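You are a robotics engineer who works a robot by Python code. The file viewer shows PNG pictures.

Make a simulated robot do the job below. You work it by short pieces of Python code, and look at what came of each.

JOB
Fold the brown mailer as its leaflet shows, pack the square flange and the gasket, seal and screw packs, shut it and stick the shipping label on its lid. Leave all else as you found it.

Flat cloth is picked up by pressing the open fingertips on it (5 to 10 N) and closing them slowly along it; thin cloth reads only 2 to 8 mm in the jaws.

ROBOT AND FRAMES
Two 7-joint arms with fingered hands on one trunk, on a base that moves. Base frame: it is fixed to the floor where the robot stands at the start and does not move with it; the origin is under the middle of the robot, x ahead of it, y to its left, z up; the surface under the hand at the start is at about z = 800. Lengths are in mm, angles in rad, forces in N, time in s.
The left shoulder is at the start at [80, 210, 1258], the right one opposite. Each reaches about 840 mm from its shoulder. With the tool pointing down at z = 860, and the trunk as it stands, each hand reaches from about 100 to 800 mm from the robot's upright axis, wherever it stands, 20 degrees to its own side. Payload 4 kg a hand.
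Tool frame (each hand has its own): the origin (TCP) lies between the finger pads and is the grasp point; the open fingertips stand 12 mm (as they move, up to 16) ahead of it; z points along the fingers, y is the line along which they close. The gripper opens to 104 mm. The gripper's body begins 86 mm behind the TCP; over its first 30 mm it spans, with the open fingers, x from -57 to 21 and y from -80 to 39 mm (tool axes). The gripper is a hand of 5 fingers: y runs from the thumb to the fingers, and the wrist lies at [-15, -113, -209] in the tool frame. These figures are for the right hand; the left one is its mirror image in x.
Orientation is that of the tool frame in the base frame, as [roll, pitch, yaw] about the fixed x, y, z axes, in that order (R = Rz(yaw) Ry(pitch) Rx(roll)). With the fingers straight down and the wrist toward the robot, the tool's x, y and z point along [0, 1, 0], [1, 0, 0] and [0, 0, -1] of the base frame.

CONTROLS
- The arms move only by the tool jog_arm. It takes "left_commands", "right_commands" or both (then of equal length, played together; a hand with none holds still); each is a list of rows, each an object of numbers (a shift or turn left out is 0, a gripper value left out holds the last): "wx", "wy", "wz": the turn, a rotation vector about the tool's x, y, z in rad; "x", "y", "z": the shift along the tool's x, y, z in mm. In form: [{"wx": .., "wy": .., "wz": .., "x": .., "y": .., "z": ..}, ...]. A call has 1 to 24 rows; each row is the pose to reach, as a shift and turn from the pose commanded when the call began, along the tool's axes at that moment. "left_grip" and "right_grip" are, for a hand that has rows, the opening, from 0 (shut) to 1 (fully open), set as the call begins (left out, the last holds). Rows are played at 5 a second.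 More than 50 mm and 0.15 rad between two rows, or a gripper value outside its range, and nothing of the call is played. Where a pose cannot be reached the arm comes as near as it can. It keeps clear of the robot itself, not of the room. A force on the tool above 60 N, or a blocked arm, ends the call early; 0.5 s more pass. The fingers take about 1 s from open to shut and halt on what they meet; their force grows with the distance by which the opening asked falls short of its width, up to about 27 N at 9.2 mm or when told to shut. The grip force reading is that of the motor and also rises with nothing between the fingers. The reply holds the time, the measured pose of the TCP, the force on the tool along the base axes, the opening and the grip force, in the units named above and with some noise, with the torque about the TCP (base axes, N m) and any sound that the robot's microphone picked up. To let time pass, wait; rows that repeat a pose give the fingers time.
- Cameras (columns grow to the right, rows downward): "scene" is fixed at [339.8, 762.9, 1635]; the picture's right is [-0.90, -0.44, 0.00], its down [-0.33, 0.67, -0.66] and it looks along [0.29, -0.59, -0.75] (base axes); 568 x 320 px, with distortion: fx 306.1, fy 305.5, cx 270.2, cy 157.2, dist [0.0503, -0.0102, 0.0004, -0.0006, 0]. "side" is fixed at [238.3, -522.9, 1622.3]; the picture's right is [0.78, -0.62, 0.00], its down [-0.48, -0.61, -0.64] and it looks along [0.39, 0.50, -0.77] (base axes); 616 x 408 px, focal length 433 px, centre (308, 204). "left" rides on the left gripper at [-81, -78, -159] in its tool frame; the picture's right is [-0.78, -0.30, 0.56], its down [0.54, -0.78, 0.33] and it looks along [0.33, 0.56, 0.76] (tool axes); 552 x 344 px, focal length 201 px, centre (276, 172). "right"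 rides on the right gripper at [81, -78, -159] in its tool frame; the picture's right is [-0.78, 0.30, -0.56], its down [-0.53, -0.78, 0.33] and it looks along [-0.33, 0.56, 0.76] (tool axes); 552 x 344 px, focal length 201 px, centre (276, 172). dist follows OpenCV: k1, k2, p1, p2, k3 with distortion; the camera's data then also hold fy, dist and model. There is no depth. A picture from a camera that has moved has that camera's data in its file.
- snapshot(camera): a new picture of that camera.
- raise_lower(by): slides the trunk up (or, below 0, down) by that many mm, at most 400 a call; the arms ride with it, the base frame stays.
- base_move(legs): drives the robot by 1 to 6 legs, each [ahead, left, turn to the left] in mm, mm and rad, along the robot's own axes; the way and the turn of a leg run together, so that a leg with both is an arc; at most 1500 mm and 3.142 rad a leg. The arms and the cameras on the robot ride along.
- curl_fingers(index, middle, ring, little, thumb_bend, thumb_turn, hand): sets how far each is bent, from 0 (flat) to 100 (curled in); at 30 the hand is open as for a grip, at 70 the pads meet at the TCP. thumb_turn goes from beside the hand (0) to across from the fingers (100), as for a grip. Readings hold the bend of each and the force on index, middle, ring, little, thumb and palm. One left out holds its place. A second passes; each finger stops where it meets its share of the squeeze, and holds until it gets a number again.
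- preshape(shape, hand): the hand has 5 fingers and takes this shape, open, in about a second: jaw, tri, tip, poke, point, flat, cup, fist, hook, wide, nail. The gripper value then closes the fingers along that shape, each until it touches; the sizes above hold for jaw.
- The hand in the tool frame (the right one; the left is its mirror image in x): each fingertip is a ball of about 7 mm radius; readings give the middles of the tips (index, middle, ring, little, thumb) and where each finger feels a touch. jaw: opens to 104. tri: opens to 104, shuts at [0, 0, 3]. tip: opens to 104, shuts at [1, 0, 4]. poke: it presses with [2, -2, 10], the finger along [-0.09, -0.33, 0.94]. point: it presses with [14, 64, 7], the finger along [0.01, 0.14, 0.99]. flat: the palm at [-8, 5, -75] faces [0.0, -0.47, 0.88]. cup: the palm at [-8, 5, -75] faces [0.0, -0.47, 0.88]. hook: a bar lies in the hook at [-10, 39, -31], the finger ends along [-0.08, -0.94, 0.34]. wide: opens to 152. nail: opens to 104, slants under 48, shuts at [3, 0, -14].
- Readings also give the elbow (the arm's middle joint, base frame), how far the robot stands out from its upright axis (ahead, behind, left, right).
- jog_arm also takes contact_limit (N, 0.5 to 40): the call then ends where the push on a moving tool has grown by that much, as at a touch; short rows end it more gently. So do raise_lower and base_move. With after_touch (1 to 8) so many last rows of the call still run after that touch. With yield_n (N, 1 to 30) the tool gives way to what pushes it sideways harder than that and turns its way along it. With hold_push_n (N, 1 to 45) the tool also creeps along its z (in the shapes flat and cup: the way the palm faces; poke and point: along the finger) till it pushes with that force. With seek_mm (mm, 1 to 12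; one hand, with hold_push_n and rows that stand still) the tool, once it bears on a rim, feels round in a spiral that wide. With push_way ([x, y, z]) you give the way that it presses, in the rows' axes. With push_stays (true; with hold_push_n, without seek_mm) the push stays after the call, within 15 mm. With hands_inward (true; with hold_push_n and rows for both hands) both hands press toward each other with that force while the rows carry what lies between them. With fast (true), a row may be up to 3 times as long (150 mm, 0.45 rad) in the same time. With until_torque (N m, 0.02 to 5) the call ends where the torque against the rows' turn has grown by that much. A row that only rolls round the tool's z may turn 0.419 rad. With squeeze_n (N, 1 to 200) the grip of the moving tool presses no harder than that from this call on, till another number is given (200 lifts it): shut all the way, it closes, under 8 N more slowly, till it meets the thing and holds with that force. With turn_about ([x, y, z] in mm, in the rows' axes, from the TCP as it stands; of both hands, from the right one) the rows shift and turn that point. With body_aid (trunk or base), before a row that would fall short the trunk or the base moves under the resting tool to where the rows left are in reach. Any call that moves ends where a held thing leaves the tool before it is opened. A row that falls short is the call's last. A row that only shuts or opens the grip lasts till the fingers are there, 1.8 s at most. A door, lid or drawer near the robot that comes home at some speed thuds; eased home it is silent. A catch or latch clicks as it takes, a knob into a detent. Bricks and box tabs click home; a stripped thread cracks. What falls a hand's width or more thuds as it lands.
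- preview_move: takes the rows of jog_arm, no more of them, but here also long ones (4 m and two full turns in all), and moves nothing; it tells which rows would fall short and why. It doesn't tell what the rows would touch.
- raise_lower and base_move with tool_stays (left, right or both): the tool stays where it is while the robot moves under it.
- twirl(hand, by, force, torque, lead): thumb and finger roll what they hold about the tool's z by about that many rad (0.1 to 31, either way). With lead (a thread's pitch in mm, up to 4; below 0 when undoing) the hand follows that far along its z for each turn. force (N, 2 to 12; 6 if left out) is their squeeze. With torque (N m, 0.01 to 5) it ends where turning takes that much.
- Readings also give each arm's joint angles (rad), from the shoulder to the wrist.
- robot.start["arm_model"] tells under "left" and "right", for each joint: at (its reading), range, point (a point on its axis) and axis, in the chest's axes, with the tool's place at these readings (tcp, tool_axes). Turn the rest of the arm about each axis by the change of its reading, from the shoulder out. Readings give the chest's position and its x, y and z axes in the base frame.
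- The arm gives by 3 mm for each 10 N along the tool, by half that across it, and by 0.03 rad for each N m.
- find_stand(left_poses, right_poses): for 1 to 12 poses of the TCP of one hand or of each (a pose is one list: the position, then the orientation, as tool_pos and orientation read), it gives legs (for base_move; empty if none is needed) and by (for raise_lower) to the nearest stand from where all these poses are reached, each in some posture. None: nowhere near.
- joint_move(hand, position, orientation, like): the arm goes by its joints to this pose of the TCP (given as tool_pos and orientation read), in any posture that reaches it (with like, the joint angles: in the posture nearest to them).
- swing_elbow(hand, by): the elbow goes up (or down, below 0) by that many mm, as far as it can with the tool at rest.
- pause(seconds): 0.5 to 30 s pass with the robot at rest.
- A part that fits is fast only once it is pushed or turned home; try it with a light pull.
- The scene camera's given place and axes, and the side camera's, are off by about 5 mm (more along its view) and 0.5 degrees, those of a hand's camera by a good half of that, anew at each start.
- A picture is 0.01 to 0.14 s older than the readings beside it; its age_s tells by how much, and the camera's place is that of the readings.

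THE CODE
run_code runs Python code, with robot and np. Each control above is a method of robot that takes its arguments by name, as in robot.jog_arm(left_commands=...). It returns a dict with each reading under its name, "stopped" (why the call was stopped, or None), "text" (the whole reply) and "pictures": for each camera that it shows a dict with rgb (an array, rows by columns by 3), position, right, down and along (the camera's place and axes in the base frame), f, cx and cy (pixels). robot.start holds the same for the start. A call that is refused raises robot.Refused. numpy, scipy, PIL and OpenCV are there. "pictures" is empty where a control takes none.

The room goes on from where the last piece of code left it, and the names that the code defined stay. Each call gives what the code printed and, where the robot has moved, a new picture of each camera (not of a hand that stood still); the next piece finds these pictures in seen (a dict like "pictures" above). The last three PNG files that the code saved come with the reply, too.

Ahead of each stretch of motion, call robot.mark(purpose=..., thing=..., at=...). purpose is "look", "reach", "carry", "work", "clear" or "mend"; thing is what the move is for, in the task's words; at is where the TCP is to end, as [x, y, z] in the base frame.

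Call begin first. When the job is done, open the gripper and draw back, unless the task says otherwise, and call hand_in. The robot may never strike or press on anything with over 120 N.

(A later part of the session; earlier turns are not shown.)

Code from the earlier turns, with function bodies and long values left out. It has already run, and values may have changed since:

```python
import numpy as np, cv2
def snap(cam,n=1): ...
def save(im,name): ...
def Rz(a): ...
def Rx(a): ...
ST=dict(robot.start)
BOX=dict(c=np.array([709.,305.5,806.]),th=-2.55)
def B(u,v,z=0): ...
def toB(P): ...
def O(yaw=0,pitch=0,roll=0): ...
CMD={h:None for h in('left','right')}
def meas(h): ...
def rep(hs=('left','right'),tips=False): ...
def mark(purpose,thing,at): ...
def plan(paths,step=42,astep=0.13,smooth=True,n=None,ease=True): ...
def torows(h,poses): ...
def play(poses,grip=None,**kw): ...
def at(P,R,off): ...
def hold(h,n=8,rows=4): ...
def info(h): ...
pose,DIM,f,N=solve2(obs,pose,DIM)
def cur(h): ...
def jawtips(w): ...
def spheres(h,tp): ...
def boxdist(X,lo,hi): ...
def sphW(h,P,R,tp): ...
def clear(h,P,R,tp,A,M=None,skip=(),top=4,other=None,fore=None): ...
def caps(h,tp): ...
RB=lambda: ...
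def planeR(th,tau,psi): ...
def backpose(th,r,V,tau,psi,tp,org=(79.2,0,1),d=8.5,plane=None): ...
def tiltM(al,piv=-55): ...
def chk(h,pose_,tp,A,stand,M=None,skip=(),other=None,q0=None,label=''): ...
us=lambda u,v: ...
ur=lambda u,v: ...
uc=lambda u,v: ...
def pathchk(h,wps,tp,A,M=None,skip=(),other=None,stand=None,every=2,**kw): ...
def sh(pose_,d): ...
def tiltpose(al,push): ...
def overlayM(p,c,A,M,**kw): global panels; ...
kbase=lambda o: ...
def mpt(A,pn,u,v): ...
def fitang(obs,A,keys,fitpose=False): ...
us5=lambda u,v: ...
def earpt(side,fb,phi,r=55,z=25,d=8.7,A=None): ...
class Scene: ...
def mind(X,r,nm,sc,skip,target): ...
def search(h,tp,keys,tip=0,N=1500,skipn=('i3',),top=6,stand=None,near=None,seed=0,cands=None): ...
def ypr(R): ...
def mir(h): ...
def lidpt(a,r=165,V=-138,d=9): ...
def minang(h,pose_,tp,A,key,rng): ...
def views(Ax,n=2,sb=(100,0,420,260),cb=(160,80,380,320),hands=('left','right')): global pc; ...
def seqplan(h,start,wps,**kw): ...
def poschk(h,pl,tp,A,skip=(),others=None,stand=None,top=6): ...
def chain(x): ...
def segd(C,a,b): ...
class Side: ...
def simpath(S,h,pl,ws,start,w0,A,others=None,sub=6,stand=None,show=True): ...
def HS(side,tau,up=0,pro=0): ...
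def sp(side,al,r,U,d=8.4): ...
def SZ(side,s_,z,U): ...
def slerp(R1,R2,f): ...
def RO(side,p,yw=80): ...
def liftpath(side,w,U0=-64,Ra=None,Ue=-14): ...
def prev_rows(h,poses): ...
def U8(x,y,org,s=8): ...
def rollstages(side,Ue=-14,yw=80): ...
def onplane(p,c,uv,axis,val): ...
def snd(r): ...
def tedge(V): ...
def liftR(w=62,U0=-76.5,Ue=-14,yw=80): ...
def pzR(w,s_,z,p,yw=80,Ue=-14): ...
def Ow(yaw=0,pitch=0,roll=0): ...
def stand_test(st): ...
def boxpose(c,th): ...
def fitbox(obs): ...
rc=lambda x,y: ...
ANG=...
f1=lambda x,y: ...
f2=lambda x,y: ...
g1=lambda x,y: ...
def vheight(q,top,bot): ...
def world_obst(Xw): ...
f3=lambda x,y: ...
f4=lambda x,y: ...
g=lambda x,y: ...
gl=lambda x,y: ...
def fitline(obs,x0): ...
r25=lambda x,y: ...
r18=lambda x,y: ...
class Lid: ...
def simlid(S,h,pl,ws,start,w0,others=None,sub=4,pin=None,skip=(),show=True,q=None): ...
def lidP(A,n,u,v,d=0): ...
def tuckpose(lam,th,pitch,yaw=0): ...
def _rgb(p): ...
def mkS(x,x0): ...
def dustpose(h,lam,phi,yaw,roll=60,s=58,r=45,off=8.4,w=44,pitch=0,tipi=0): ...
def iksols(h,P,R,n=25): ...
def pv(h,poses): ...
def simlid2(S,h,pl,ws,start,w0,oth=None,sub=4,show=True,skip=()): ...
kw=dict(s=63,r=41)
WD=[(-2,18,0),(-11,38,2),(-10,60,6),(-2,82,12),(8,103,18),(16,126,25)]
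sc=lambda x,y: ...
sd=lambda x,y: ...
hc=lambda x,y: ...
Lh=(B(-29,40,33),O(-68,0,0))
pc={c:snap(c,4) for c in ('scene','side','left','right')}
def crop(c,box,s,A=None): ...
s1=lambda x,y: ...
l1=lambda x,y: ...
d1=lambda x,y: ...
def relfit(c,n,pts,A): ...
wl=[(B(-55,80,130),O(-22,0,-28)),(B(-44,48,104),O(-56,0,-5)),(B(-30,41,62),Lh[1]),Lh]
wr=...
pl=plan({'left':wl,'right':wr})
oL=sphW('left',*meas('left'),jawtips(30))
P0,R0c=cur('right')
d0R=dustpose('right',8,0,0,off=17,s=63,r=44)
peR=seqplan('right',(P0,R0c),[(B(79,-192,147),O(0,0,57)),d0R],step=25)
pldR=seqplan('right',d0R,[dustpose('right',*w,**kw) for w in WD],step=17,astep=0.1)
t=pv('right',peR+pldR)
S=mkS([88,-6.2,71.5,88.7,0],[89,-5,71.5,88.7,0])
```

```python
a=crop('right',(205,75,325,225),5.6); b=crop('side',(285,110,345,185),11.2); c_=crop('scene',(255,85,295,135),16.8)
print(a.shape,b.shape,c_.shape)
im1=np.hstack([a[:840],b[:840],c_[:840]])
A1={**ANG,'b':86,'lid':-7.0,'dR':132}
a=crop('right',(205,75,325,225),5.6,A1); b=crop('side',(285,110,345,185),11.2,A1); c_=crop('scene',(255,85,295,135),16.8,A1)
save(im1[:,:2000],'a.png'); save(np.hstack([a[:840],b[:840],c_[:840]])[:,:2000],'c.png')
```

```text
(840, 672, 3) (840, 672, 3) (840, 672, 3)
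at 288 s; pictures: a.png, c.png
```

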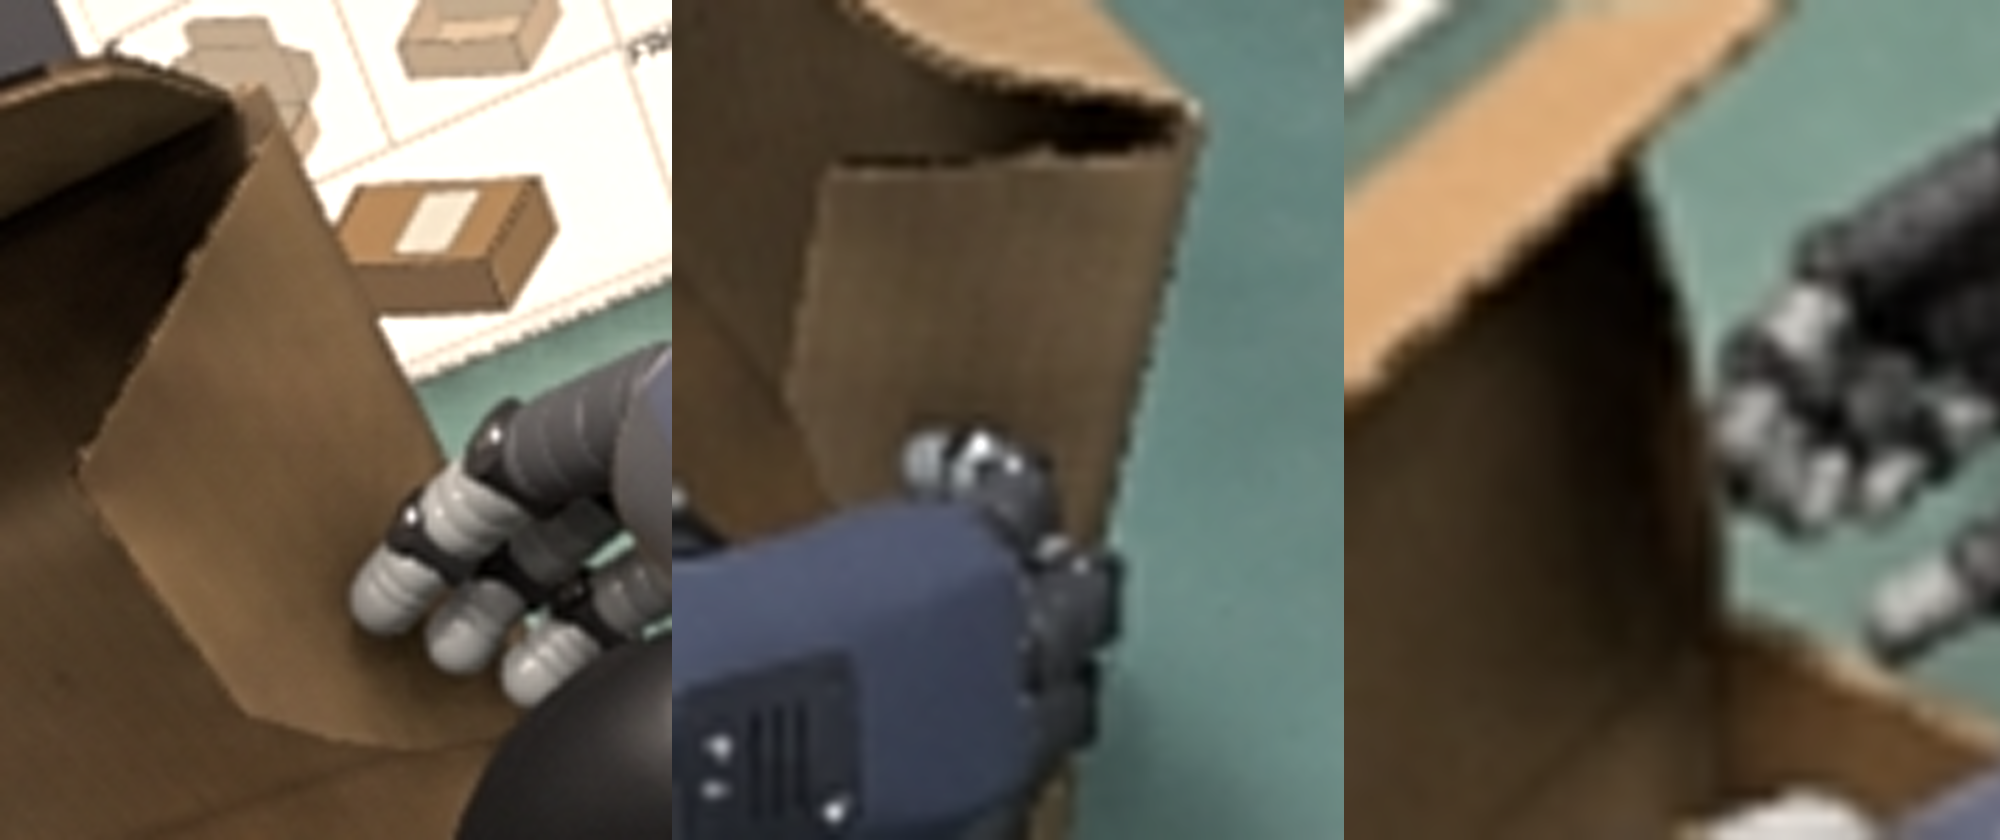

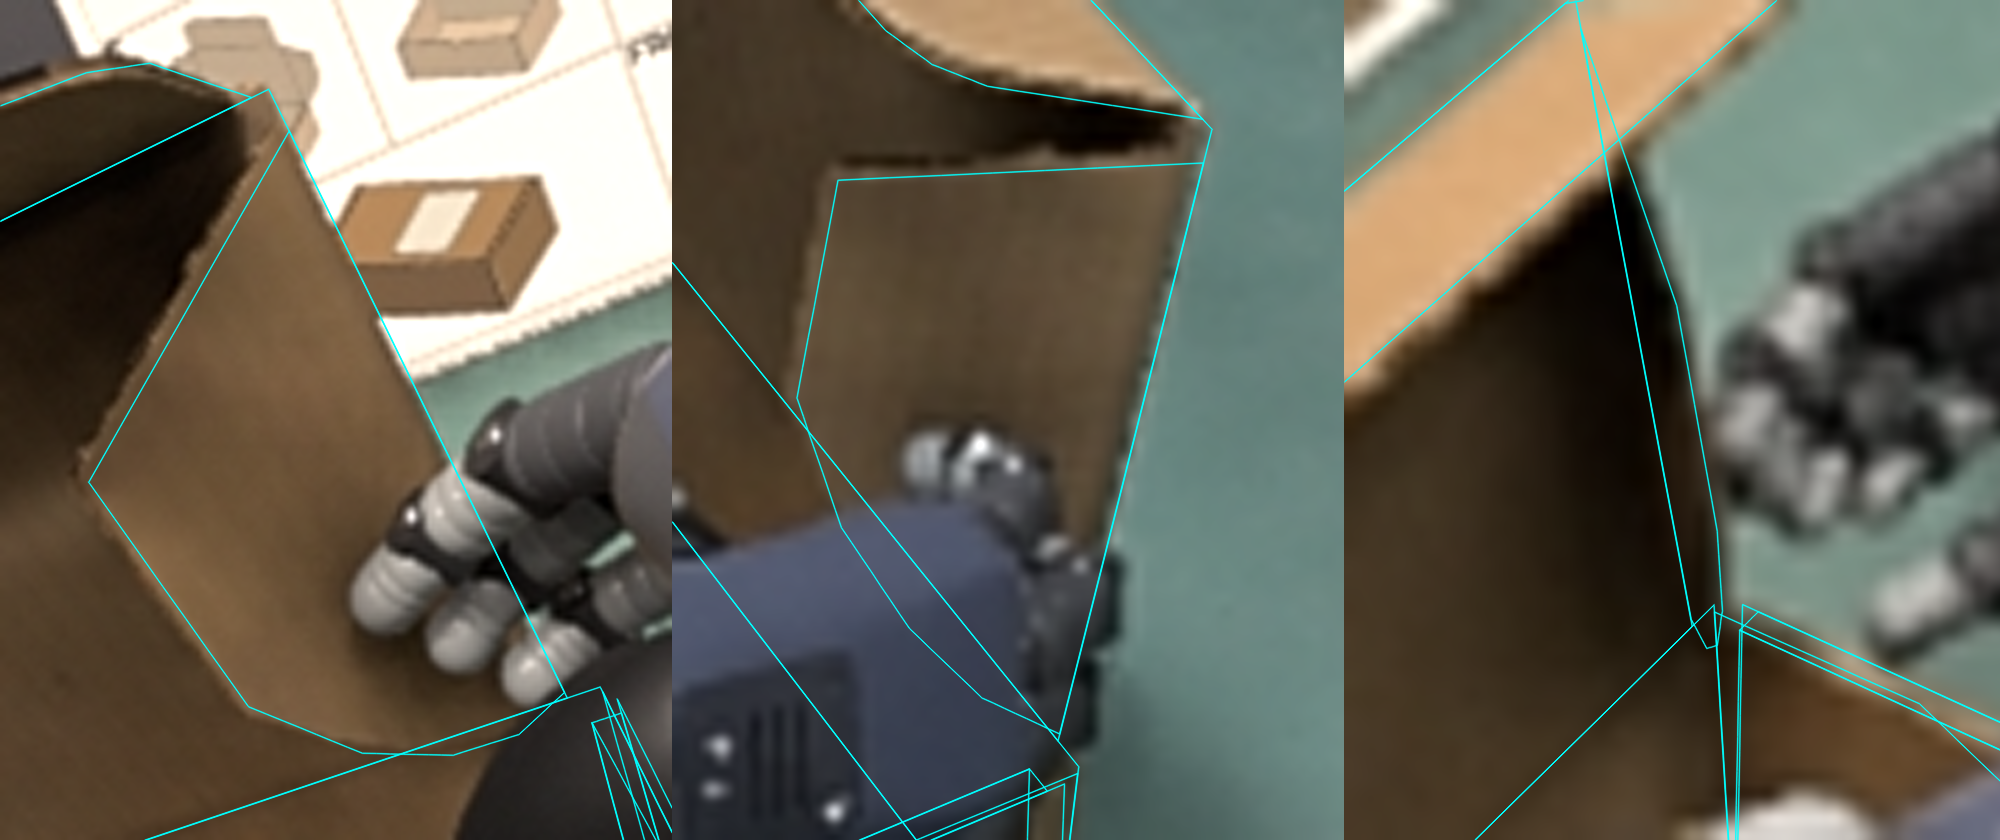

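```python
P0,R0c=cur('right'); print(toB(P0),toB(meas('right')[0]),toB(pldR[-1][0]))
Rb=Rz(BOX['th'])
Pp=(P0+Rb@np.array([2.4,2.8,0]),R0c)
pb=seqplan('right',Pp,[dustpose('right',9,106,20,**kw),dustpose('right',8,84,14,s=66,r=48),(B(14,-150,158),O(-6,0,52))],step=26)
print([toB(p[0]).round().tolist() for p in pb],pv('right',[Pp,Pp]+pb))
mark('work','right dust flap of the mailer',Pp[0])
play({'right':[Pp,Pp]}); rep(('right',)); info('right')
pc={c:snap(c,3) for c in ('scene','side','right')}
A1={**ANG,'b':86,'lid':-7.2,'dR':136}
a=crop('right',(205,75,325,225),5.6,A1); b=crop('side',(285,110,345,185),11.2,A1); c_=crop('scene',(255,85,295,135),16.8,A1)
save(np.hstack([a[:840],b[:840],c_[:840]])[:,:2000],'c.png')
```

```text
[ 36.7 -90.7 148.1] [ 35.8 -92.5 148.5] [ 36.6 -90.7 145.7]
[[32.0, -96.0, 145.0], [21.0, -115.0, 144.0], [16.0, -134.0, 148.0], [14.0, -147.0, 155.0], [14.0, -150.0, 158.0]] every row is in reach
t 289.2 stopped: None {}
  right box [ 37.5 -88.4 148.7] F [-1.6 -2.4  0.5] w 44.7 gf 0.1 ff [3.1, 0.0, 0.1, 0.1, 0.1, 0.0] q [0.5, -0.55, -0.93, 1.96, -0.48, -0.45, 1.29]
  right thumb/index [ 11.2 -73.6 147.8] [ 67.3 -95.  151.6] F [-1.6 -2.4  0.5] ff [3.1, 0.0, 0.1, 0.1, 0.1, 0.0] touch [[10.0, 31.2, 11.9], None, None, None, None]
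at 289 s; pictures: scene, side, c.png
```

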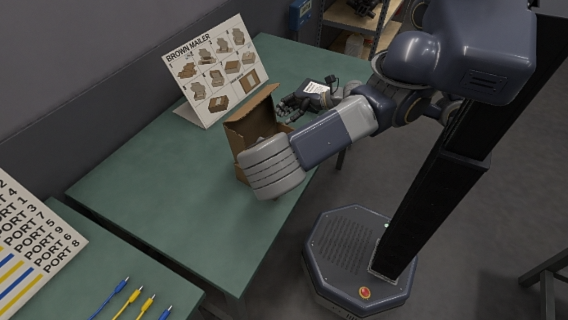

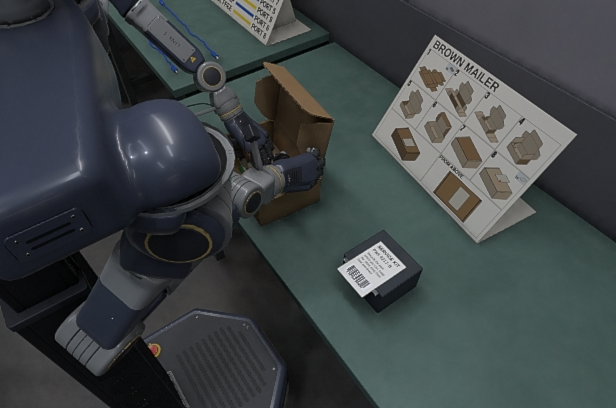

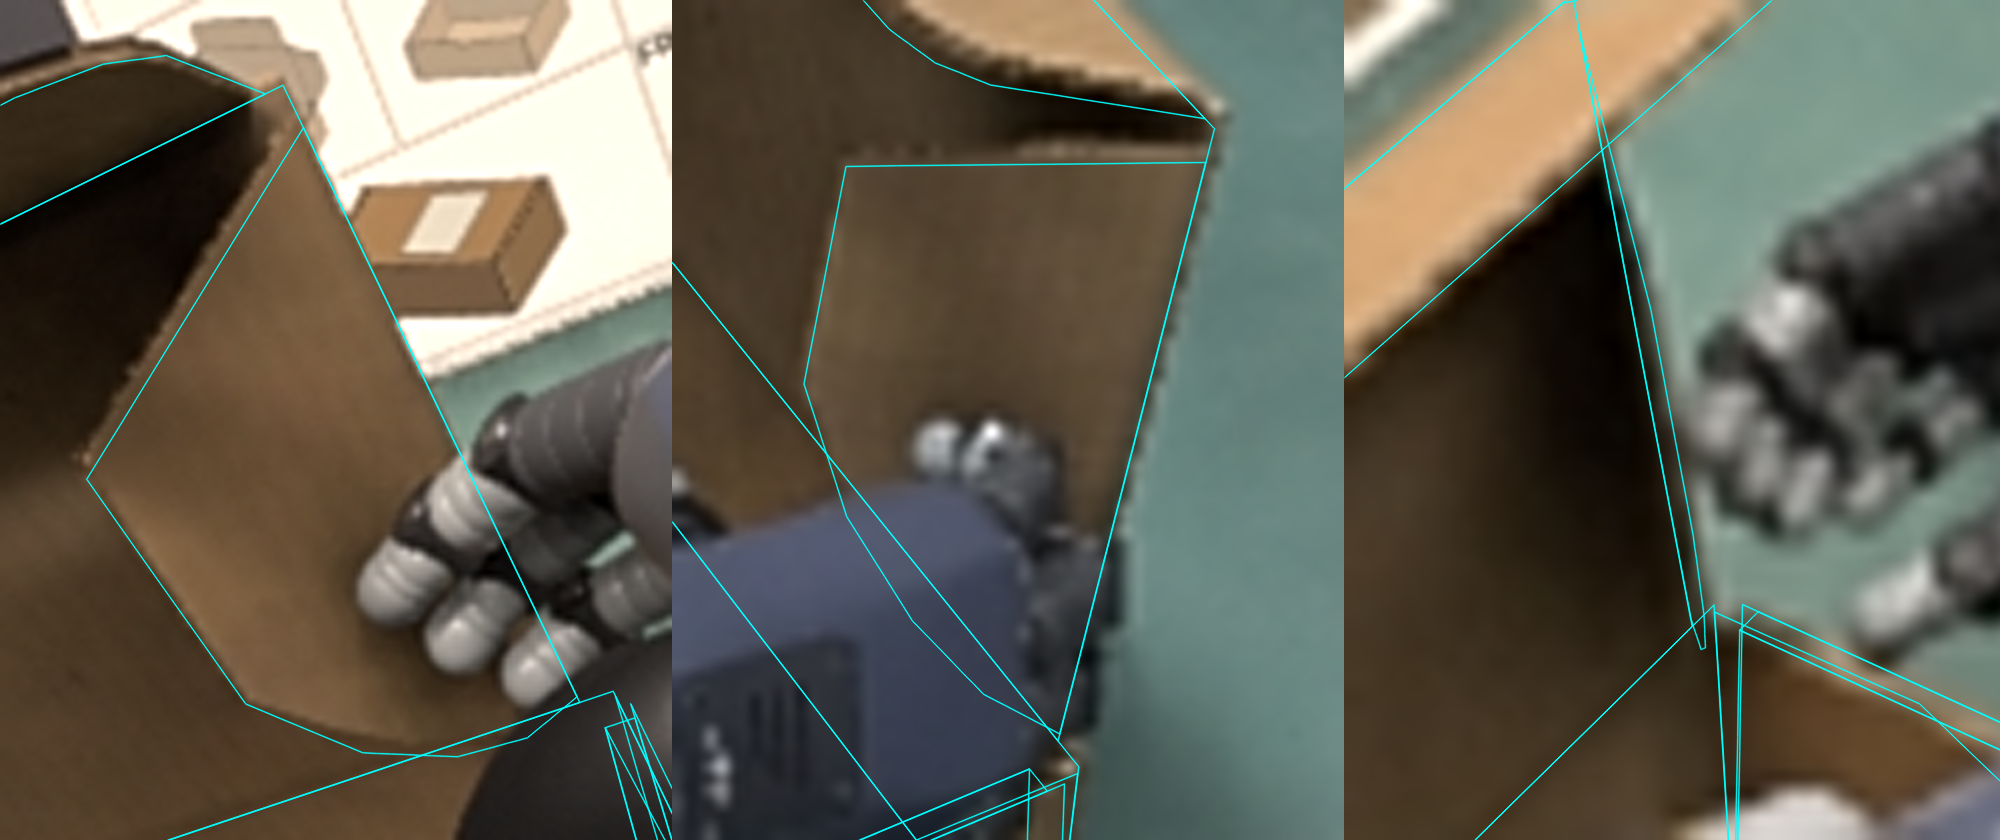

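```python
pb=seqplan('right',cur('right'),[dustpose('right',9,106,20,**kw),dustpose('right',8,84,14,s=66,r=48),(B(14,-150,158),O(-6,0,52))],step=26)
mark('clear','right dust flap of the mailer',pb[-1][0])
play({'right':pb}); rep()
A2={**ANG,'dR':89}
views(A2,4,sb=(230,40,380,190),cb=(190,70,330,190),hands=('left','right'))
```

```text
t 291.4 stopped: None {}
  left box [-29.2  39.8  28.1] F [-0.  -0.5 13.4] w 32.2 gf 0.1 ff [3.7, 0.0, 0.0, 0.1, 9.3, 0.0] q [1.07, 1.48, -2.41, 1.77, -0.99, 0.29, 1.91]
  right box [  15.4 -147.1  155.2] F [-0.6  0.3 -0.1] w 44.2 gf 0.1 ff [0.0, 0.0, 0.0, 0.1, 0.0, 0.0] q [-0.19, -0.36, -0.12, 2.17, 0.33, -0.81, 0.71]
at 291 s; pictures: scene, right, side, a.png, c.png
```

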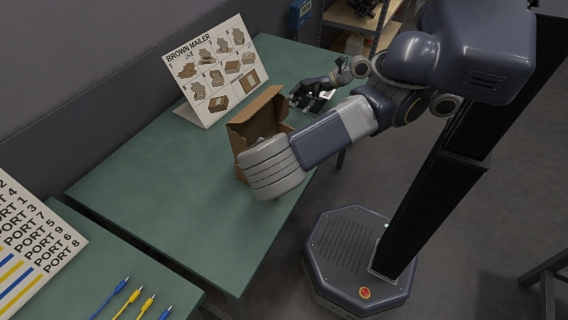

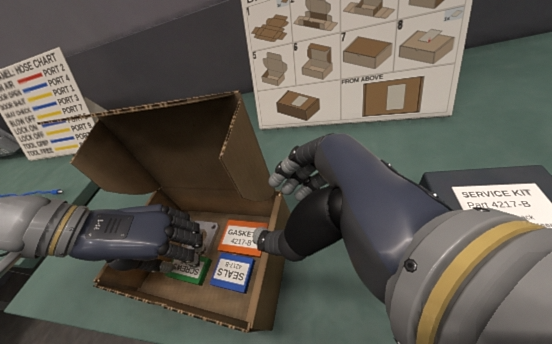

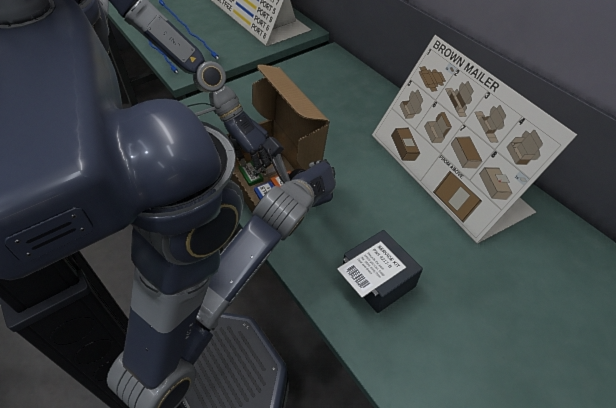

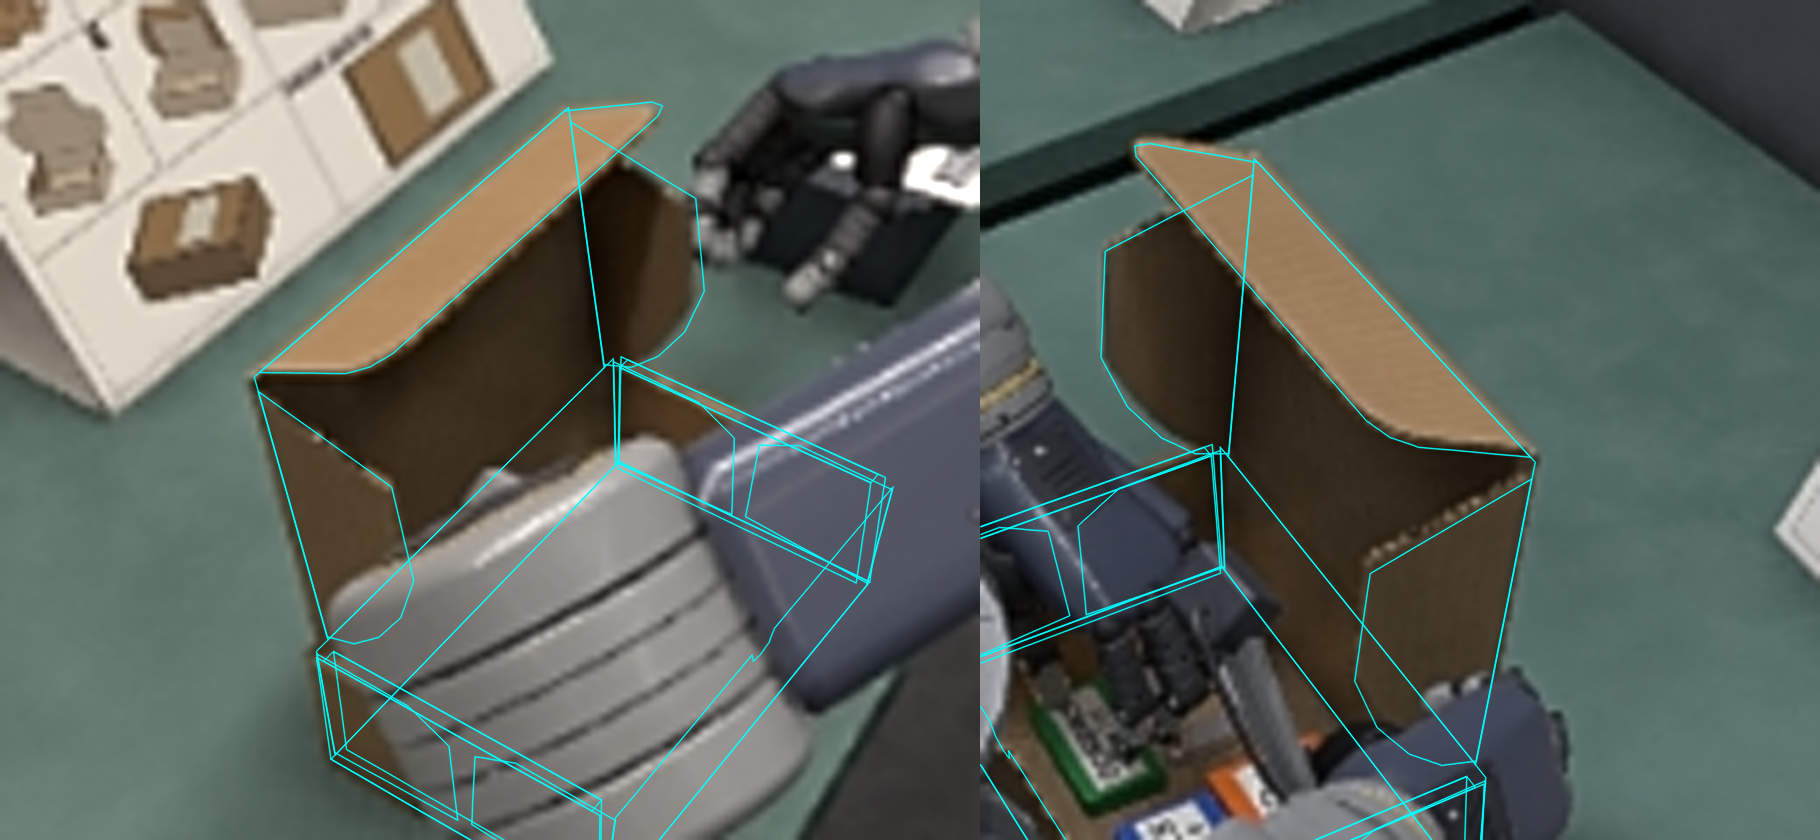

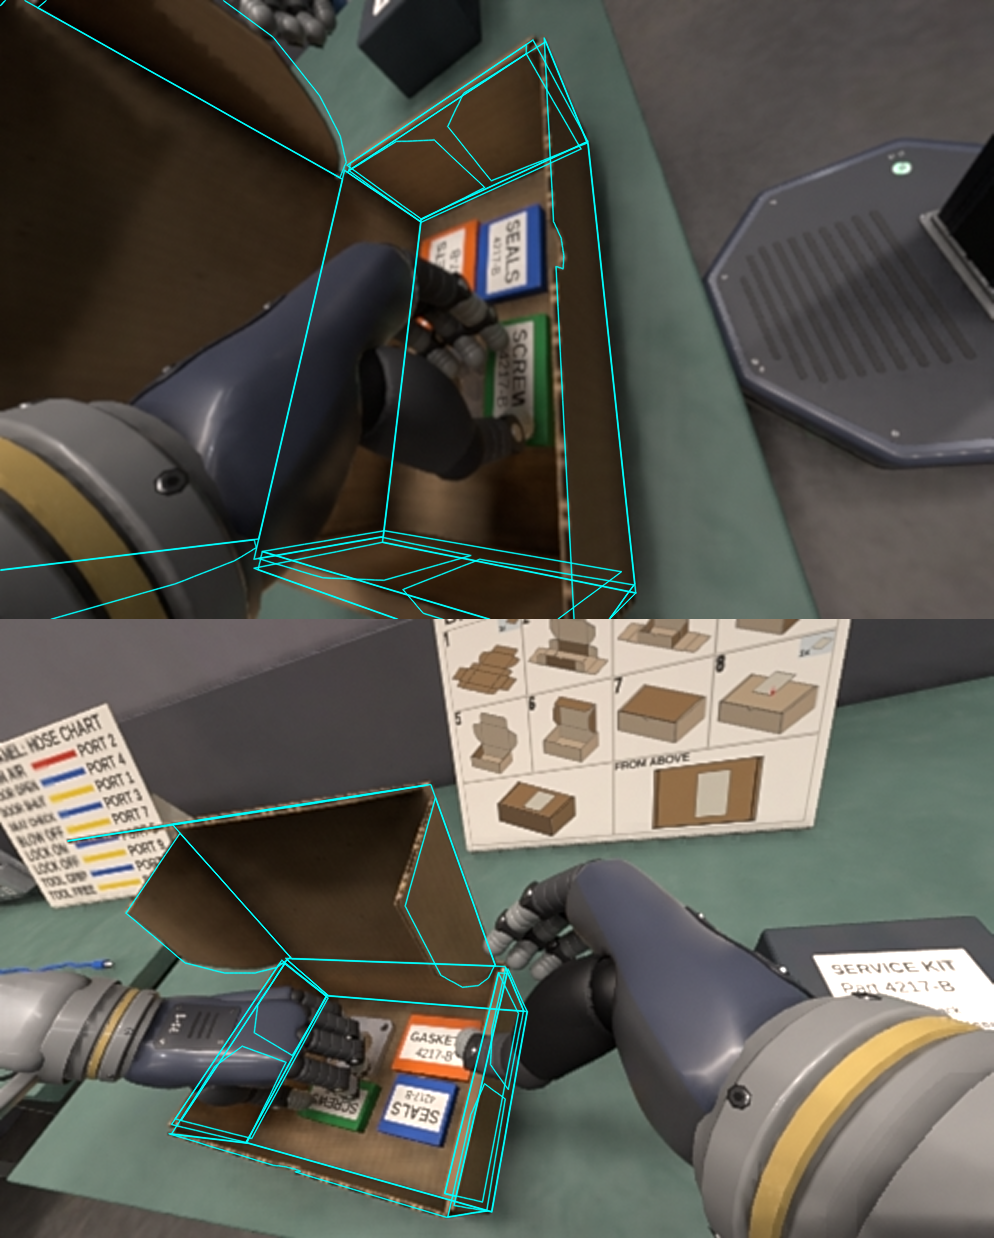

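```python
ANG.update(dR=92,lid=-6.3)
VC=10
def LA(eps,th,b=90): return {**ANG,'b':b,'lid':180-eps-b,'tuck':th}
def fingerpose(eps,s,pitch,w,off=8.4,v=VC,roll=0,yaw=0,b=90):
    return at(lidP(LA(eps,71.5,b),'lid',DIM['hb']+s,v+6,off),O(yaw,pitch,roll),jawtips(w)[0])
def closepose(eps,th,rho=45,w=52,b=90,show=False):
    A=LA(eps,th,b); Tb=toB(lidP(A,'tuck',DIM['lid']+rho,VC,8.4)); t=jawtips(w); d=(t[0]-t[4])[1:]; L=np.linalg.norm(d)
    ss=np.linspace(80,154,149); I=np.array([toB(lidP(A,'lid',DIM['hb']+s,VC,8.4)) for s in ss]); k=np.argmin(np.abs(np.linalg.norm(I-Tb,axis=1)-L))
    e=I[k]-Tb; pitch=np.degrees(np.arctan2(e[2],e[0])+np.arctan2(d[1],d[0]))
    if show: print('eps',eps,'th',th,'s',ss[k],'pitch %.1f'%pitch,'thumb',Tb.round(),'index',I[k].round(),'tip',toB(lidP(A,'tuck',379.5,0)).round(1))
    return at(B(*Tb),O(0,pitch,0),t[4])
for e,t in((38,71.5),(34,85),(31,96),(29,102),(25,102),(22,101)): closepose(e,t,show=True)
# left backstop
Lb=at(B(89.8,98,58),O(-35,0,-45),jawtips(84)[0]*[-1,1,1]); print('Lb',toB(Lb[0]))
for A in (ANG,LA(50,71.5),LA(0,88)): print(clear('left',*Lb,jawtips(84),A,top=5),clear('left',*Lb,jawtips(84),A,top=3,skip=('i3',)))
# right entry
for z in (0,8,16):
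    for pit in (0,-8,8):
        p=fingerpose(98.3,138+z/2,pit,104,off=16,b=88); print(z,pit,toB(p[0]).round(),clear('right',*p,jawtips(104),ANG,top=3))
```

```text
eps 38 th 71.5 s 131.5 pitch 10.1 thumb [-85.  10. 155.] index [-19.  10. 165.] tip [-100.1   -0.   135.1]
eps 34 th 85 s 126.5 pitch 19.6 thumb [-84.  10. 135.] index [-21.  10. 156.] tip [-92.4  -0.  110.9]
eps 31 th 96 s 120.0 pitch 24.9 thumb [-80.  10. 120.] index [-19.  10. 147.] tip [-82.5   0.   95.2]
eps 29 th 102 s 115.5 pitch 27.2 thumb [-77.  10. 112.] index [-18.  10. 141.] tip [-76.2   0.   87.1]
eps 25 th 102 s 115.5 pitch 31.2 thumb [-79.  10. 101.] index [-22.  10. 134.] tip [-76.5  -0.   76.2]
eps 22 th 101 s 116.5 pitch 34.3 thumb [-81.  10.  93.] index [-26.  10. 129.] tip [-77.4  -0.   68.3]
Lb [ 54.1 131.3  56.7]
[(0, 'b', 'i3'), (8, 'lid', 'i2'), (9, 'dL', 'i2'), (12, 'ebL', 'i2'), (15, 'sL', 'i2')] [(6, 'b', 'i2'), (8, 'lid', 'i2'), (9, 'dL', 'i2')]
[(2, 'b', 'i3'), (10, 'lid', 'i2'), (13, 'dL', 'i2'), (14, 'ebL', 'i2'), (15, 'sL', 'i2')] [(9, 'b', 'i2'), (10, 'lid', 'i2'), (13, 'dL', 'i2')]
[(2, 'b', 'i3'), (10, 'lid', 'i2'), (13, 'dL', 'i2'), (14, 'ebL', 'i2'), (15, 'sL', 'i2')] [(9, 'b', 'i2'), (10, 'lid', 'i2'), (13, 'dL', 'i2')]
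0 0 [ 59.  10. 216.] [(-2, 'lid', 'i2'), (-2, 'tuck', 'i2'), (76, 'dR', 'l3')]
0 -8 [ 61.  10. 224.] [(1, 'lid', 'i2'), (1, 'tuck', 'i2'), (76, 'dR', 'l3')]
0 8 [ 59.  10. 208.] [(-5, 'lid', 'i2'), (-5, 'tuck', 'i2'), (75, 'dR', 'l3')]
8 0 [ 60.  10. 220.] [(0, 'lid', 'i2'), (0, 'tuck', 'i2'), (76, 'dR', 'l3')]
8 -8 [ 61.  10. 228.] [(2, 'lid', 'i2'), (2, 'tuck', 'i2'), (77, 'dR', 'l3')]
8 8 [ 60.  10. 212.] [(-3, 'lid', 'i2'), (-3, 'tuck', 'i2'), (76, 'dR', 'l3')]
16 0 [ 61.  10. 224.] [(2, 'lid', 'i2'), (2, 'tuck', 'i2'), (77, 'dR', 'l3')]
16 -8 [ 62.  10. 232.] [(4, 'lid', 'i3'), (4, 'tuck', 'i3'), (78, 'dR', 'l3')]
16 8 [ 61.  10. 216.] [(0, 'lid', 'i2'), (0, 'tuck', 'i2'), (77, 'dR', 'l3')]
at 291 s; pictures: none, as the robot has not moved
```

```python
s_,nm_=spheres('right',jawtips(104))
for n in ('i1','i2','i3','t1','t2','t3','palm'):
    print(n,np.round(s_[nm_==n][[0,-1]],0).tolist())
ent=fingerpose(98.3,137,-4,104,off=27,b=88); print(toB(ent[0]),clear('right',*ent,jawtips(104),ANG,top=3))
cr={'side':[(B(28,-178,195),O(0,0,34)),(B(62,-150,226),O(0,-3,12)),(B(70,-70,228),O(0,-4,2)),ent],
    'top':[(B(20,-165,215),O(0,0,34)),(B(45,-100,292),O(0,-2,12)),(B(66,-5,272),O(0,-4,0)),ent]}
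for k,w in cr.items():
    p=seqplan('right',cur('right'),w); print(k,len(p),pv('right',p))
    print('   ',[clear('right',*q,jawtips(min(104,44+20*(i+1))),ANG,top=1)[0] for i,q in enumerate(p)])
wl=[(B(-31,42,72),O(-68,0,0)),(B(-50,66,122),O(-58,0,-10)),(B(-52,150,128),O(-45,0,-30)),(B(10,200,105),O(-36,0,-43)),(Lb[0]+Rb@np.array([14,28,16]),Lb[1]),(Lb[0]+Rb@np.array([8,2,1]),Lb[1]),Lb]
p=seqplan('left',cur('left'),wl); print(len(p),pv('left',p))
print('   ',[clear('left',*q,jawtips(min(84,32+20*(i+1))),ANG,top=1)[0] for i,q in enumerate(p)])
```

```text
i1 [[7.0, 35.0, -72.0, 8.0], [6.0, 46.0, -36.0, 8.0]]
i2 [[6.0, 46.0, -36.0, 8.0], [6.0, 53.0, -14.0, 8.0]]
i3 [[6.0, 53.0, -14.0, 7.0], [6.0, 58.0, 4.0, 7.0]]
t1 [[0.0, -24.0, -89.0, 15.0], [0.0, -39.0, -50.0, 15.0]]
t2 [[0.0, -39.0, -50.0, 10.0], [0.0, -51.0, -19.0, 10.0]]
t3 [[0.0, -51.0, -19.0, 8.0], [0.0, -59.0, 2.0, 8.0]]
palm [[7.0, 32.0, -77.0, 14.0], [-32.0, -32.0, -117.0, 14.0]]
[ 70.6  10.3 217.5] [(-5, 'tuck', 't1'), (9, 'lid', 'i2'), (78, 'dR', 'l3')]
side 11 every row is in reach
    [(32, 'dR', 'i3'), (45, 'dR', 'i3'), (49, 'dR', 'i3'), (45, 'dR', 'i3'), (36, 'dR', 'i3'), (27, 'dR', 'i3'), (9, 'lid', 'i2'), (4, 'tuck', 't2'), (2, 'tuck', 't2'), (-3, 'tuck', 't1'), (-5, 'tuck', 't1')]
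top 11 every row is in reach
    [(30, 'dR', 'i3'), (37, 'dR', 'i3'), (36, 'dR', 'i3'), (32, 'tuck', 'i3'), (24, 'tuck', 'i3'), (36, 'tuck', 'm3'), (40, 'tuck', 'm3'), (38, 'lid', 'm3'), (26, 'tuck', 't3'), (5, 'tuck', 't2'), (-5, 'tuck', 't1')]
13 every row is in reach
    [(26, 'f', 't2'), (25, 'iL', 't3'), (26, 'f', 't3'), (20, 'dL', 'palm'), (-1, 'dL', 'palm'), (4, 'dL', 'l2'), (15, 'dL', 'm1'), (28, 'dL', 'i2'), (39, 'dL', 'i3'), (31, 'pL', 'i3'), (14, 'b', 'i3'), (11, 'b', 'i3'), (0, 'b', 'i3')]
at 291 s; pictures: scene, side
```

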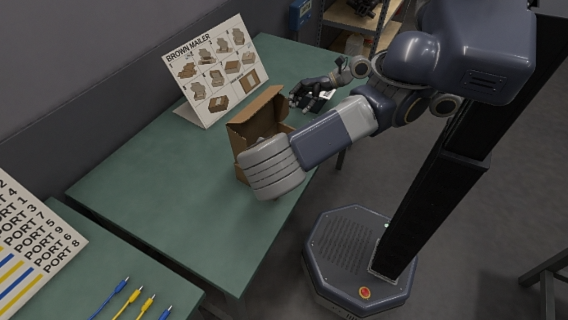

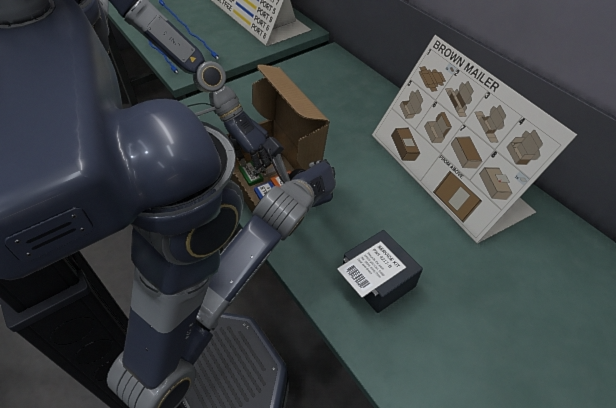

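```python
for pit in (4,0,-5):
    for U in (60,64,68):
        for z in (220,226):
            P=B(U,VC,z); R=O(0,pit,0); it=toB(P+R@jawtips(104)[0])
            print(pit,U,z,'index',it.round(),clear('right',P,R,jawtips(104),ANG,top=2),clear('right',P,R,jawtips(104),ANG,top=1,skip=('i1','i2','i3','m1','m2','m3','r1','r2','r3','l1','l2','l3')))
```

```text
4 60 220 index [118.  16. 220.] [(1, 'lid', 'i2'), (1, 'tuck', 'i2')] [(9, 'tuck', 't1')]
4 60 226 index [118.  16. 226.] [(3, 'lid', 'i3'), (3, 'tuck', 'i3')] [(11, 'tuck', 't1')]
4 64 220 index [122.  16. 220.] [(4, 'lid', 'i2'), (4, 'tuck', 'i2')] [(5, 'tuck', 't1')]
4 64 226 index [122.  16. 226.] [(7, 'lid', 'i3'), (7, 'tuck', 'i3')] [(8, 'tuck', 't1')]
4 68 220 index [126.  16. 220.] [(2, 'tuck', 't1'), (7, 'lid', 'i2')] [(2, 'tuck', 't1')]
4 68 226 index [126.  16. 226.] [(4, 'tuck', 't1'), (11, 'lid', 'i2')] [(4, 'tuck', 't1')]
0 60 220 index [118.  16. 216.] [(0, 'lid', 'i2'), (0, 'tuck', 'i2')] [(7, 'tuck', 't1')]
0 60 226 index [118.  16. 222.] [(3, 'lid', 'i3'), (3, 'tuck', 'i3')] [(10, 'tuck', 't1')]
0 64 220 index [122.  16. 216.] [(3, 'tuck', 't1'), (4, 'lid', 'i2')] [(3, 'tuck', 't1')]
0 64 226 index [122.  16. 222.] [(6, 'lid', 'i2'), (6, 'tuck', 'i2')] [(6, 'tuck', 't1')]
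0 68 220 index [126.  16. 216.] [(0, 'tuck', 't1'), (7, 'lid', 'i2')] [(0, 'tuck', 't1')]
0 68 226 index [126.  16. 222.] [(3, 'tuck', 't1'), (9, 'lid', 'i2')] [(3, 'tuck', 't1')]
-5 60 220 index [118.  16. 211.] [(0, 'lid', 'i2'), (0, 'tuck', 'i2')] [(4, 'tuck', 't1')]
-5 60 226 index [118.  16. 217.] [(1, 'lid', 'i2'), (1, 'tuck', 'i2')] [(8, 'tuck', 't1')]
-5 64 220 index [122.  16. 211.] [(1, 'tuck', 't1'), (4, 'lid', 'i2')] [(1, 'tuck', 't1')]
-5 64 226 index [122.  16. 217.] [(5, 'lid', 'i2'), (5, 'tuck', 'i2')] [(5, 'tuck', 't1')]
-5 68 220 index [126.  16. 211.] [(-2, 'tuck', 't1'), (7, 'lid', 'i2')] [(-2, 'tuck', 't1')]
-5 68 226 index [126.  16. 217.] [(3, 'tuck', 't1'), (9, 'lid', 'i2')] [(3, 'tuck', 't1')]
at 291 s; pictures: none, as the robot has not moved
```

```python
ent=(B(64,VC,225),O(0,4,0))
wR1=[(B(18,-165,215),O(0,0,34)),(B(42,-100,292),O(0,2,12)),(B(62,-4,276),O(0,4,0)),(B(64,VC,244),ent[1]),ent]
wR2=[fingerpose(93,140,3,104,off=14),fingerpose(83,136,2,104,off=10),fingerpose(70,131,0,104),fingerpose(58,126,0,104),fingerpose(50,122,0,104)]
p1=seqplan('right',cur('right'),wR1); p2=seqplan('right',ent,wR2,step=16)
print(len(p1),len(p2),pv('right',p1+p2))
print('   ',[clear('right',*q,jawtips(min(104,44+20*(i+1))),ANG,top=1)[0] for i,q in enumerate(p1)])
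def newS():
    S=mkS([88,-6.3,71.5,88.7,92],[89,-5,71.5,88.7,92]); S.dy=39; S.L=np.array([183.8,171.8,166.5,108.8*.85,108.8*.85])*1.4; return S
def simR(S,pl,ws,start,w0):
    prev=start; pw=w0
    for i,(p,w) in enumerate(zip(pl,ws)):
        simlid2(S,'right',[p],[w],prev,pw,show=False); prev=p; pw=w; A=S.A()
        cl=[c for c in clear('right',*p,jawtips(w),A,top=30) if c[1] not in('lid','dL','dR')][:2]
        print(i,toB(p[0]).round(),'w',w,'b %.0f eps %.0f th %.0f'%(S.x[0],180-S.x[0]-S.x[1],S.x[2]),'tip',toB(lidP(A,'tuck',379.5,0)).round()[[0,2]],S.con,cl)
S=newS(); simR(S,p2,[104]*len(p2),ent,104)
land=closepose(38,71.5)
wR3=[(land[0]+[0,0,12],O(0,2,0)),land,closepose(34,85),closepose(31,96),closepose(29,103)]
p3=[(p2[-1][0]+Rb@np.array([2,0,-1]),p2[-1][1]),(p2[-1][0]+Rb@np.array([3,0,-3]),p2[-1][1])]; p3+=seqplan('right',p3[-1],wR3,step=10,astep=0.08)
simR(S,p3,[84,64]+[52]*(len(p3)-2),p2[-1],104)
```

```text
11 10 every row is in reach
    [(30, 'dR', 'i3'), (36, 'dR', 'i3'), (37, 'dR', 'i3'), (33, 'tuck', 'i3'), (25, 'tuck', 'i3'), (38, 'tuck', 'm3'), (44, 'tuck', 'm3'), (40, 'tuck', 't3'), (30, 'tuck', 't3'), (11, 'lid', 'i3'), (7, 'lid', 'i3')]
0 [ 57.  10. 222.] w 104 b 89 eps 96 th 71 tip [ 34. 260.] {} [(5, 'tuck', 't1'), (140, 'b', 'i3')]
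1 [ 44.  10. 218.] w 104 b 90 eps 93 th 72 tip [ 22. 258.] {} [(0, 'tuck', 'i2'), (133, 'b', 'i3')]
2 [ 29.  10. 217.] w 104 b 91 eps 88 th 72 tip [  6. 252.] {'lid:i2': 0.1, 'tuck:i2': 0.1} [(0, 'tuck', 'i2'), (130, 'b', 'm3')]
3 [ 15.  10. 216.] w 104 b 91 eps 83 th 71 tip [-10. 244.] {'lid:i2': 0.3, 'tuck:i2': 0.1} [(0, 'tuck', 'i2'), (128, 'b', 'm3')]
4 [  1.  10. 213.] w 104 b 91 eps 77 th 72 tip [-25. 236.] {'lid:i2': 0.3, 'tuck:i2': 0.3} [(0, 'tuck', 'i2'), (125, 'b', 'm3')]
5 [-13.  10. 209.] w 104 b 91 eps 72 th 71 tip [-39. 226.] {'lid:i2': 0.7, 'tuck:i2': 0.2} [(0, 'tuck', 'i2'), (120, 'f', 't3')]
6 [-26.  10. 203.] w 104 b 92 eps 66 th 71 tip [-54. 213.] {'lid:i3': 1.3} [(2, 'tuck', 'i2'), (114, 'f', 't3')]
7 [-37.  10. 194.] w 104 b 92 eps 60 th 71 tip [-68. 198.] {'lid:i3': 1.6} [(5, 'tuck', 'i2'), (106, 'f', 't3')]
8 [-48.  10. 184.] w 104 b 92 eps 54 th 71 tip [-81. 182.] {'lid:i3': 2.0} [(9, 'tuck', 'i2'), (98, 'f', 't3')]
9 [-51.  10. 181.] w 104 b 92 eps 51 th 71 tip [-85. 175.] {'lid:i3': 2.0} [(11, 'tuck', 'i2'), (95, 'f', 't3')]
0 [-49.  10. 180.] w 84 b 92 eps 48 th 71 tip [-90. 166.] {'lid:i3': 1.8, 'lid:m3': 0.1} [(5, 'tuck', 't3'), (91, 'f', 't3')]
1 [-48.  10. 178.] w 64 b 92 eps 45 th 71 tip [-95. 155.] {'lid:i3': 1.5, 'lid:m3': 0.3} [(5, 'tuck', 't3'), (88, 'f', 't3')]
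2 [-52.  10. 176.] w 52 b 92 eps 41 th 71 tip [-99. 146.] {'lid:i3': 1.4, 'lid:m3': 0.4} [(7, 'tuck', 't3'), (85, 'f', 't3')]
3 [-52.  10. 170.] w 52 b 92 eps 40 th 71 tip [-101.  142.] {'lid:i3': 1.4, 'lid:m3': 0.4} [(1, 'tuck', 't3'), (77, 'f', 't3')]
4 [-52.  10. 163.] w 52 b 92 eps 39 th 76 tip [-99. 133.] {'lid:i3': 1.3, 'lid:m3': 0.2, 'tuck:t3': 0.6} [(0, 'tuck', 't3'), (68, 'f', 't3')]
5 [-53.  10. 157.] w 52 b 92 eps 37 th 82 tip [-95. 123.] {'lid:i3': 1.1, 'tuck:t3': 1.4} [(0, 'tuck', 't3'), (59, 'f', 't3')]
6 [-53.  10. 150.] w 52 b 91 eps 35 th 87 tip [-92. 113.] {'lid:i3': 1.0, 'tuck:t3': 2.0} [(-1, 'tuck', 't3'), (50, 'f', 't3')]
7 [-52.  10. 141.] w 52 b 91 eps 33 th 93 tip [-86. 101.] {'lid:i3': 1.1, 'tuck:t3': 2.9} [(-1, 'tuck', 't3'), (39, 'f', 't3')]
8 [-49.  10. 132.] w 52 b 90 eps 30 th 101 tip [-78.  90.] {'lid:i3': 1.4, 'lid:m3': 0.2, 'tuck:t3': 3.9} [(-1, 'tuck', 't3'), (29, 'f', 't3')]
9 [-48.  10. 129.] w 52 b 89 eps 29 th 102 tip [-75.  87.] {'lid:i3': 1.4, 'lid:m3': 0.2, 'tuck:t3': 4.0} [(-1, 'tuck', 't3'), (26, 'f', 't3')]
at 291 s; pictures: scene, side
```

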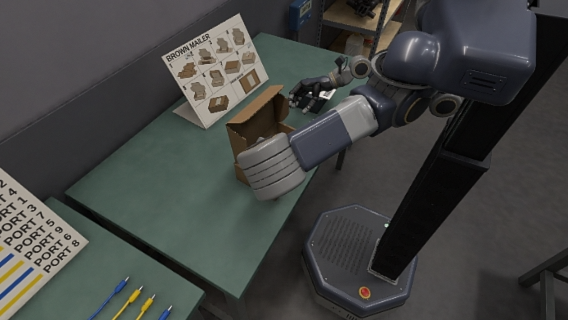

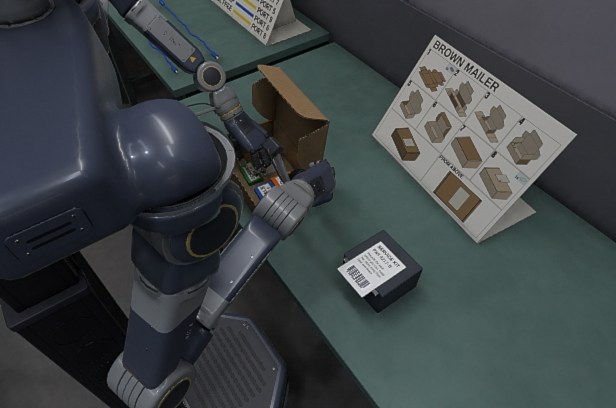

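```python
wl=[(B(-33,42,70),O(-68,0,0)),(B(-60,58,122),O(-58,0,-8)),(B(-72,145,128),O(-45,0,-28)),(B(5,205,100),O(-36,0,-43)),(Lb[0]+Rb@np.array([14,26,10]),Lb[1]),(Lb[0]+Rb@np.array([10,4,-2]),Lb[1])]
wR1=[(B(18,-165,215),O(0,0,34)),(B(42,-100,292),O(0,2,12)),(B(62,-4,276),O(0,4,0)),(B(64,VC,240),ent[1])]
pl=plan({'left':wl,'right':wR1})
ok=True
for i,(a_,b_) in enumerate(zip(pl['left'],pl['right'])):
    wl_=min(84,32+20*(i+1)); wr_=min(104,44+20*(i+1))
    o=sphW('right',*b_,jawtips(wr_))
    cl=clear('left',*a_,jawtips(wl_),ANG,top=30,other=o); c2=clear('right',*b_,jawtips(wr_),ANG,top=1)
    print(toB(a_[0]).round(),toB(b_[0]).round(),cl[0],[c for c in cl if c[1]=='other'],c2)
    ok&=cl[0][0]>=5 and c2[0][0]>=5
t=robot.preview_move(left_commands=torows('left',pl['left']),right_commands=torows('right',pl['right']))['text']; print(t[:200],ok)
if ok and t.startswith('every'):
    mark('reach','lid of the mailer',pl['right'][-1][0])
    play(pl,grip={'left':0.81,'right':1.0}); rep()
    views(ANG,3,sb=(200,30,400,230),cb=(190,60,350,220),hands=('left','right'))
```

```text
[-30.  40.  41.] [  16. -153.  164.] (26, 'f', 't2') [(141, 'other', 'palm')] [(28, 'dR', 'i3')]
[-36.  43.  80.] [  17. -161.  181.] (22, 'f', 't3') [(148, 'other', 'palm')] [(35, 'dR', 'i3')]
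[-54.  51. 114.] [  18. -164.  199.] (25, 'f', 't3') [(160, 'other', 'i1')] [(37, 'dR', 'i3')]
[-61.  67. 124.] [  18. -165.  218.] (30, 'dL', 'palm') [(184, 'other', 'i1')] [(36, 'dR', 'i3')]
[-65.  94. 126.] [  21. -157.  241.] (13, 'dL', 'palm') [(212, 'other', 'i1')] [(31, 'tuck', 'i3')]
[-69. 125. 128.] [  28. -140.  266.] (17, 'dL', 'l2') [(238, 'other', 'i1')] [(24, 'tuck', 'i3')]
[-71. 150. 128.] [  36. -119.  285.] (28, 'pL', 'r3') [(256, 'other', 'i1')] [(35, 'tuck', 'm3')]
[-46. 178. 119.] [ 43. -96. 292.] (32, 'pL', 'm3') [(272, 'other', 'i2')] [(42, 'tuck', 'm3')]
[-13. 199. 107.] [ 50. -66. 290.] (40, 'pL', 'i3') [(274, 'other', 'i2')] [(44, 'tuck', 'm3')]
[ 23. 202.  93.] [ 56. -36. 286.] (37, 'pL', 'i3') [(261, 'other', 'i1')] [(39, 'tuck', 't3')]
[ 54. 180.  79.] [ 62.  -6. 277.] (15, 'sL', 'i3') [(224, 'other', 'palm')] [(32, 'tuck', 't3')]
[ 68. 148.  61.] [ 64.   8. 251.] (14, 'b', 'i3') [(182, 'other', 'palm')] [(18, 'lid', 'i3')]
[ 64. 135.  55.] [ 64.  10. 240.] (10, 'b', 'i3') [(169, 'other', 'palm')] [(12, 'lid', 'i3')]
every row is in reach
left fingertips at the last pose, as now bent (base frame): [[728.0, 231.0, 860.0], [735.0, 241.0, 848.0], [746.0, 251.0, 838.0], [760.0, 263.0, 837.0], [697.0, 267.0, 857.0]]
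ri True
t 295.5 stopped: None {}
  left box [ 63.3 134.3  58.6] F [-0.1 -0.6  0.1] w 86.3 gf 0.0 ff [0.0, 0.1, 0.0, 0.1, 0.1, 0.1] q [0.96, 1.26, -2.15, 0.83, -0.35, 1.22, 2.06]
  right box [ 63.1   8.3 241.4] F [-1.   0.  -0.3] w 97.0 gf 0.0 ff [0.0, 0.1, 0.0, 0.0, 0.1, 0.0] q [-0.99, 0.8, -0.0, 1.46, -0.65, -1.82, 0.78]
at 296 s; pictures: scene, right, left, side, a.png, c.png
```

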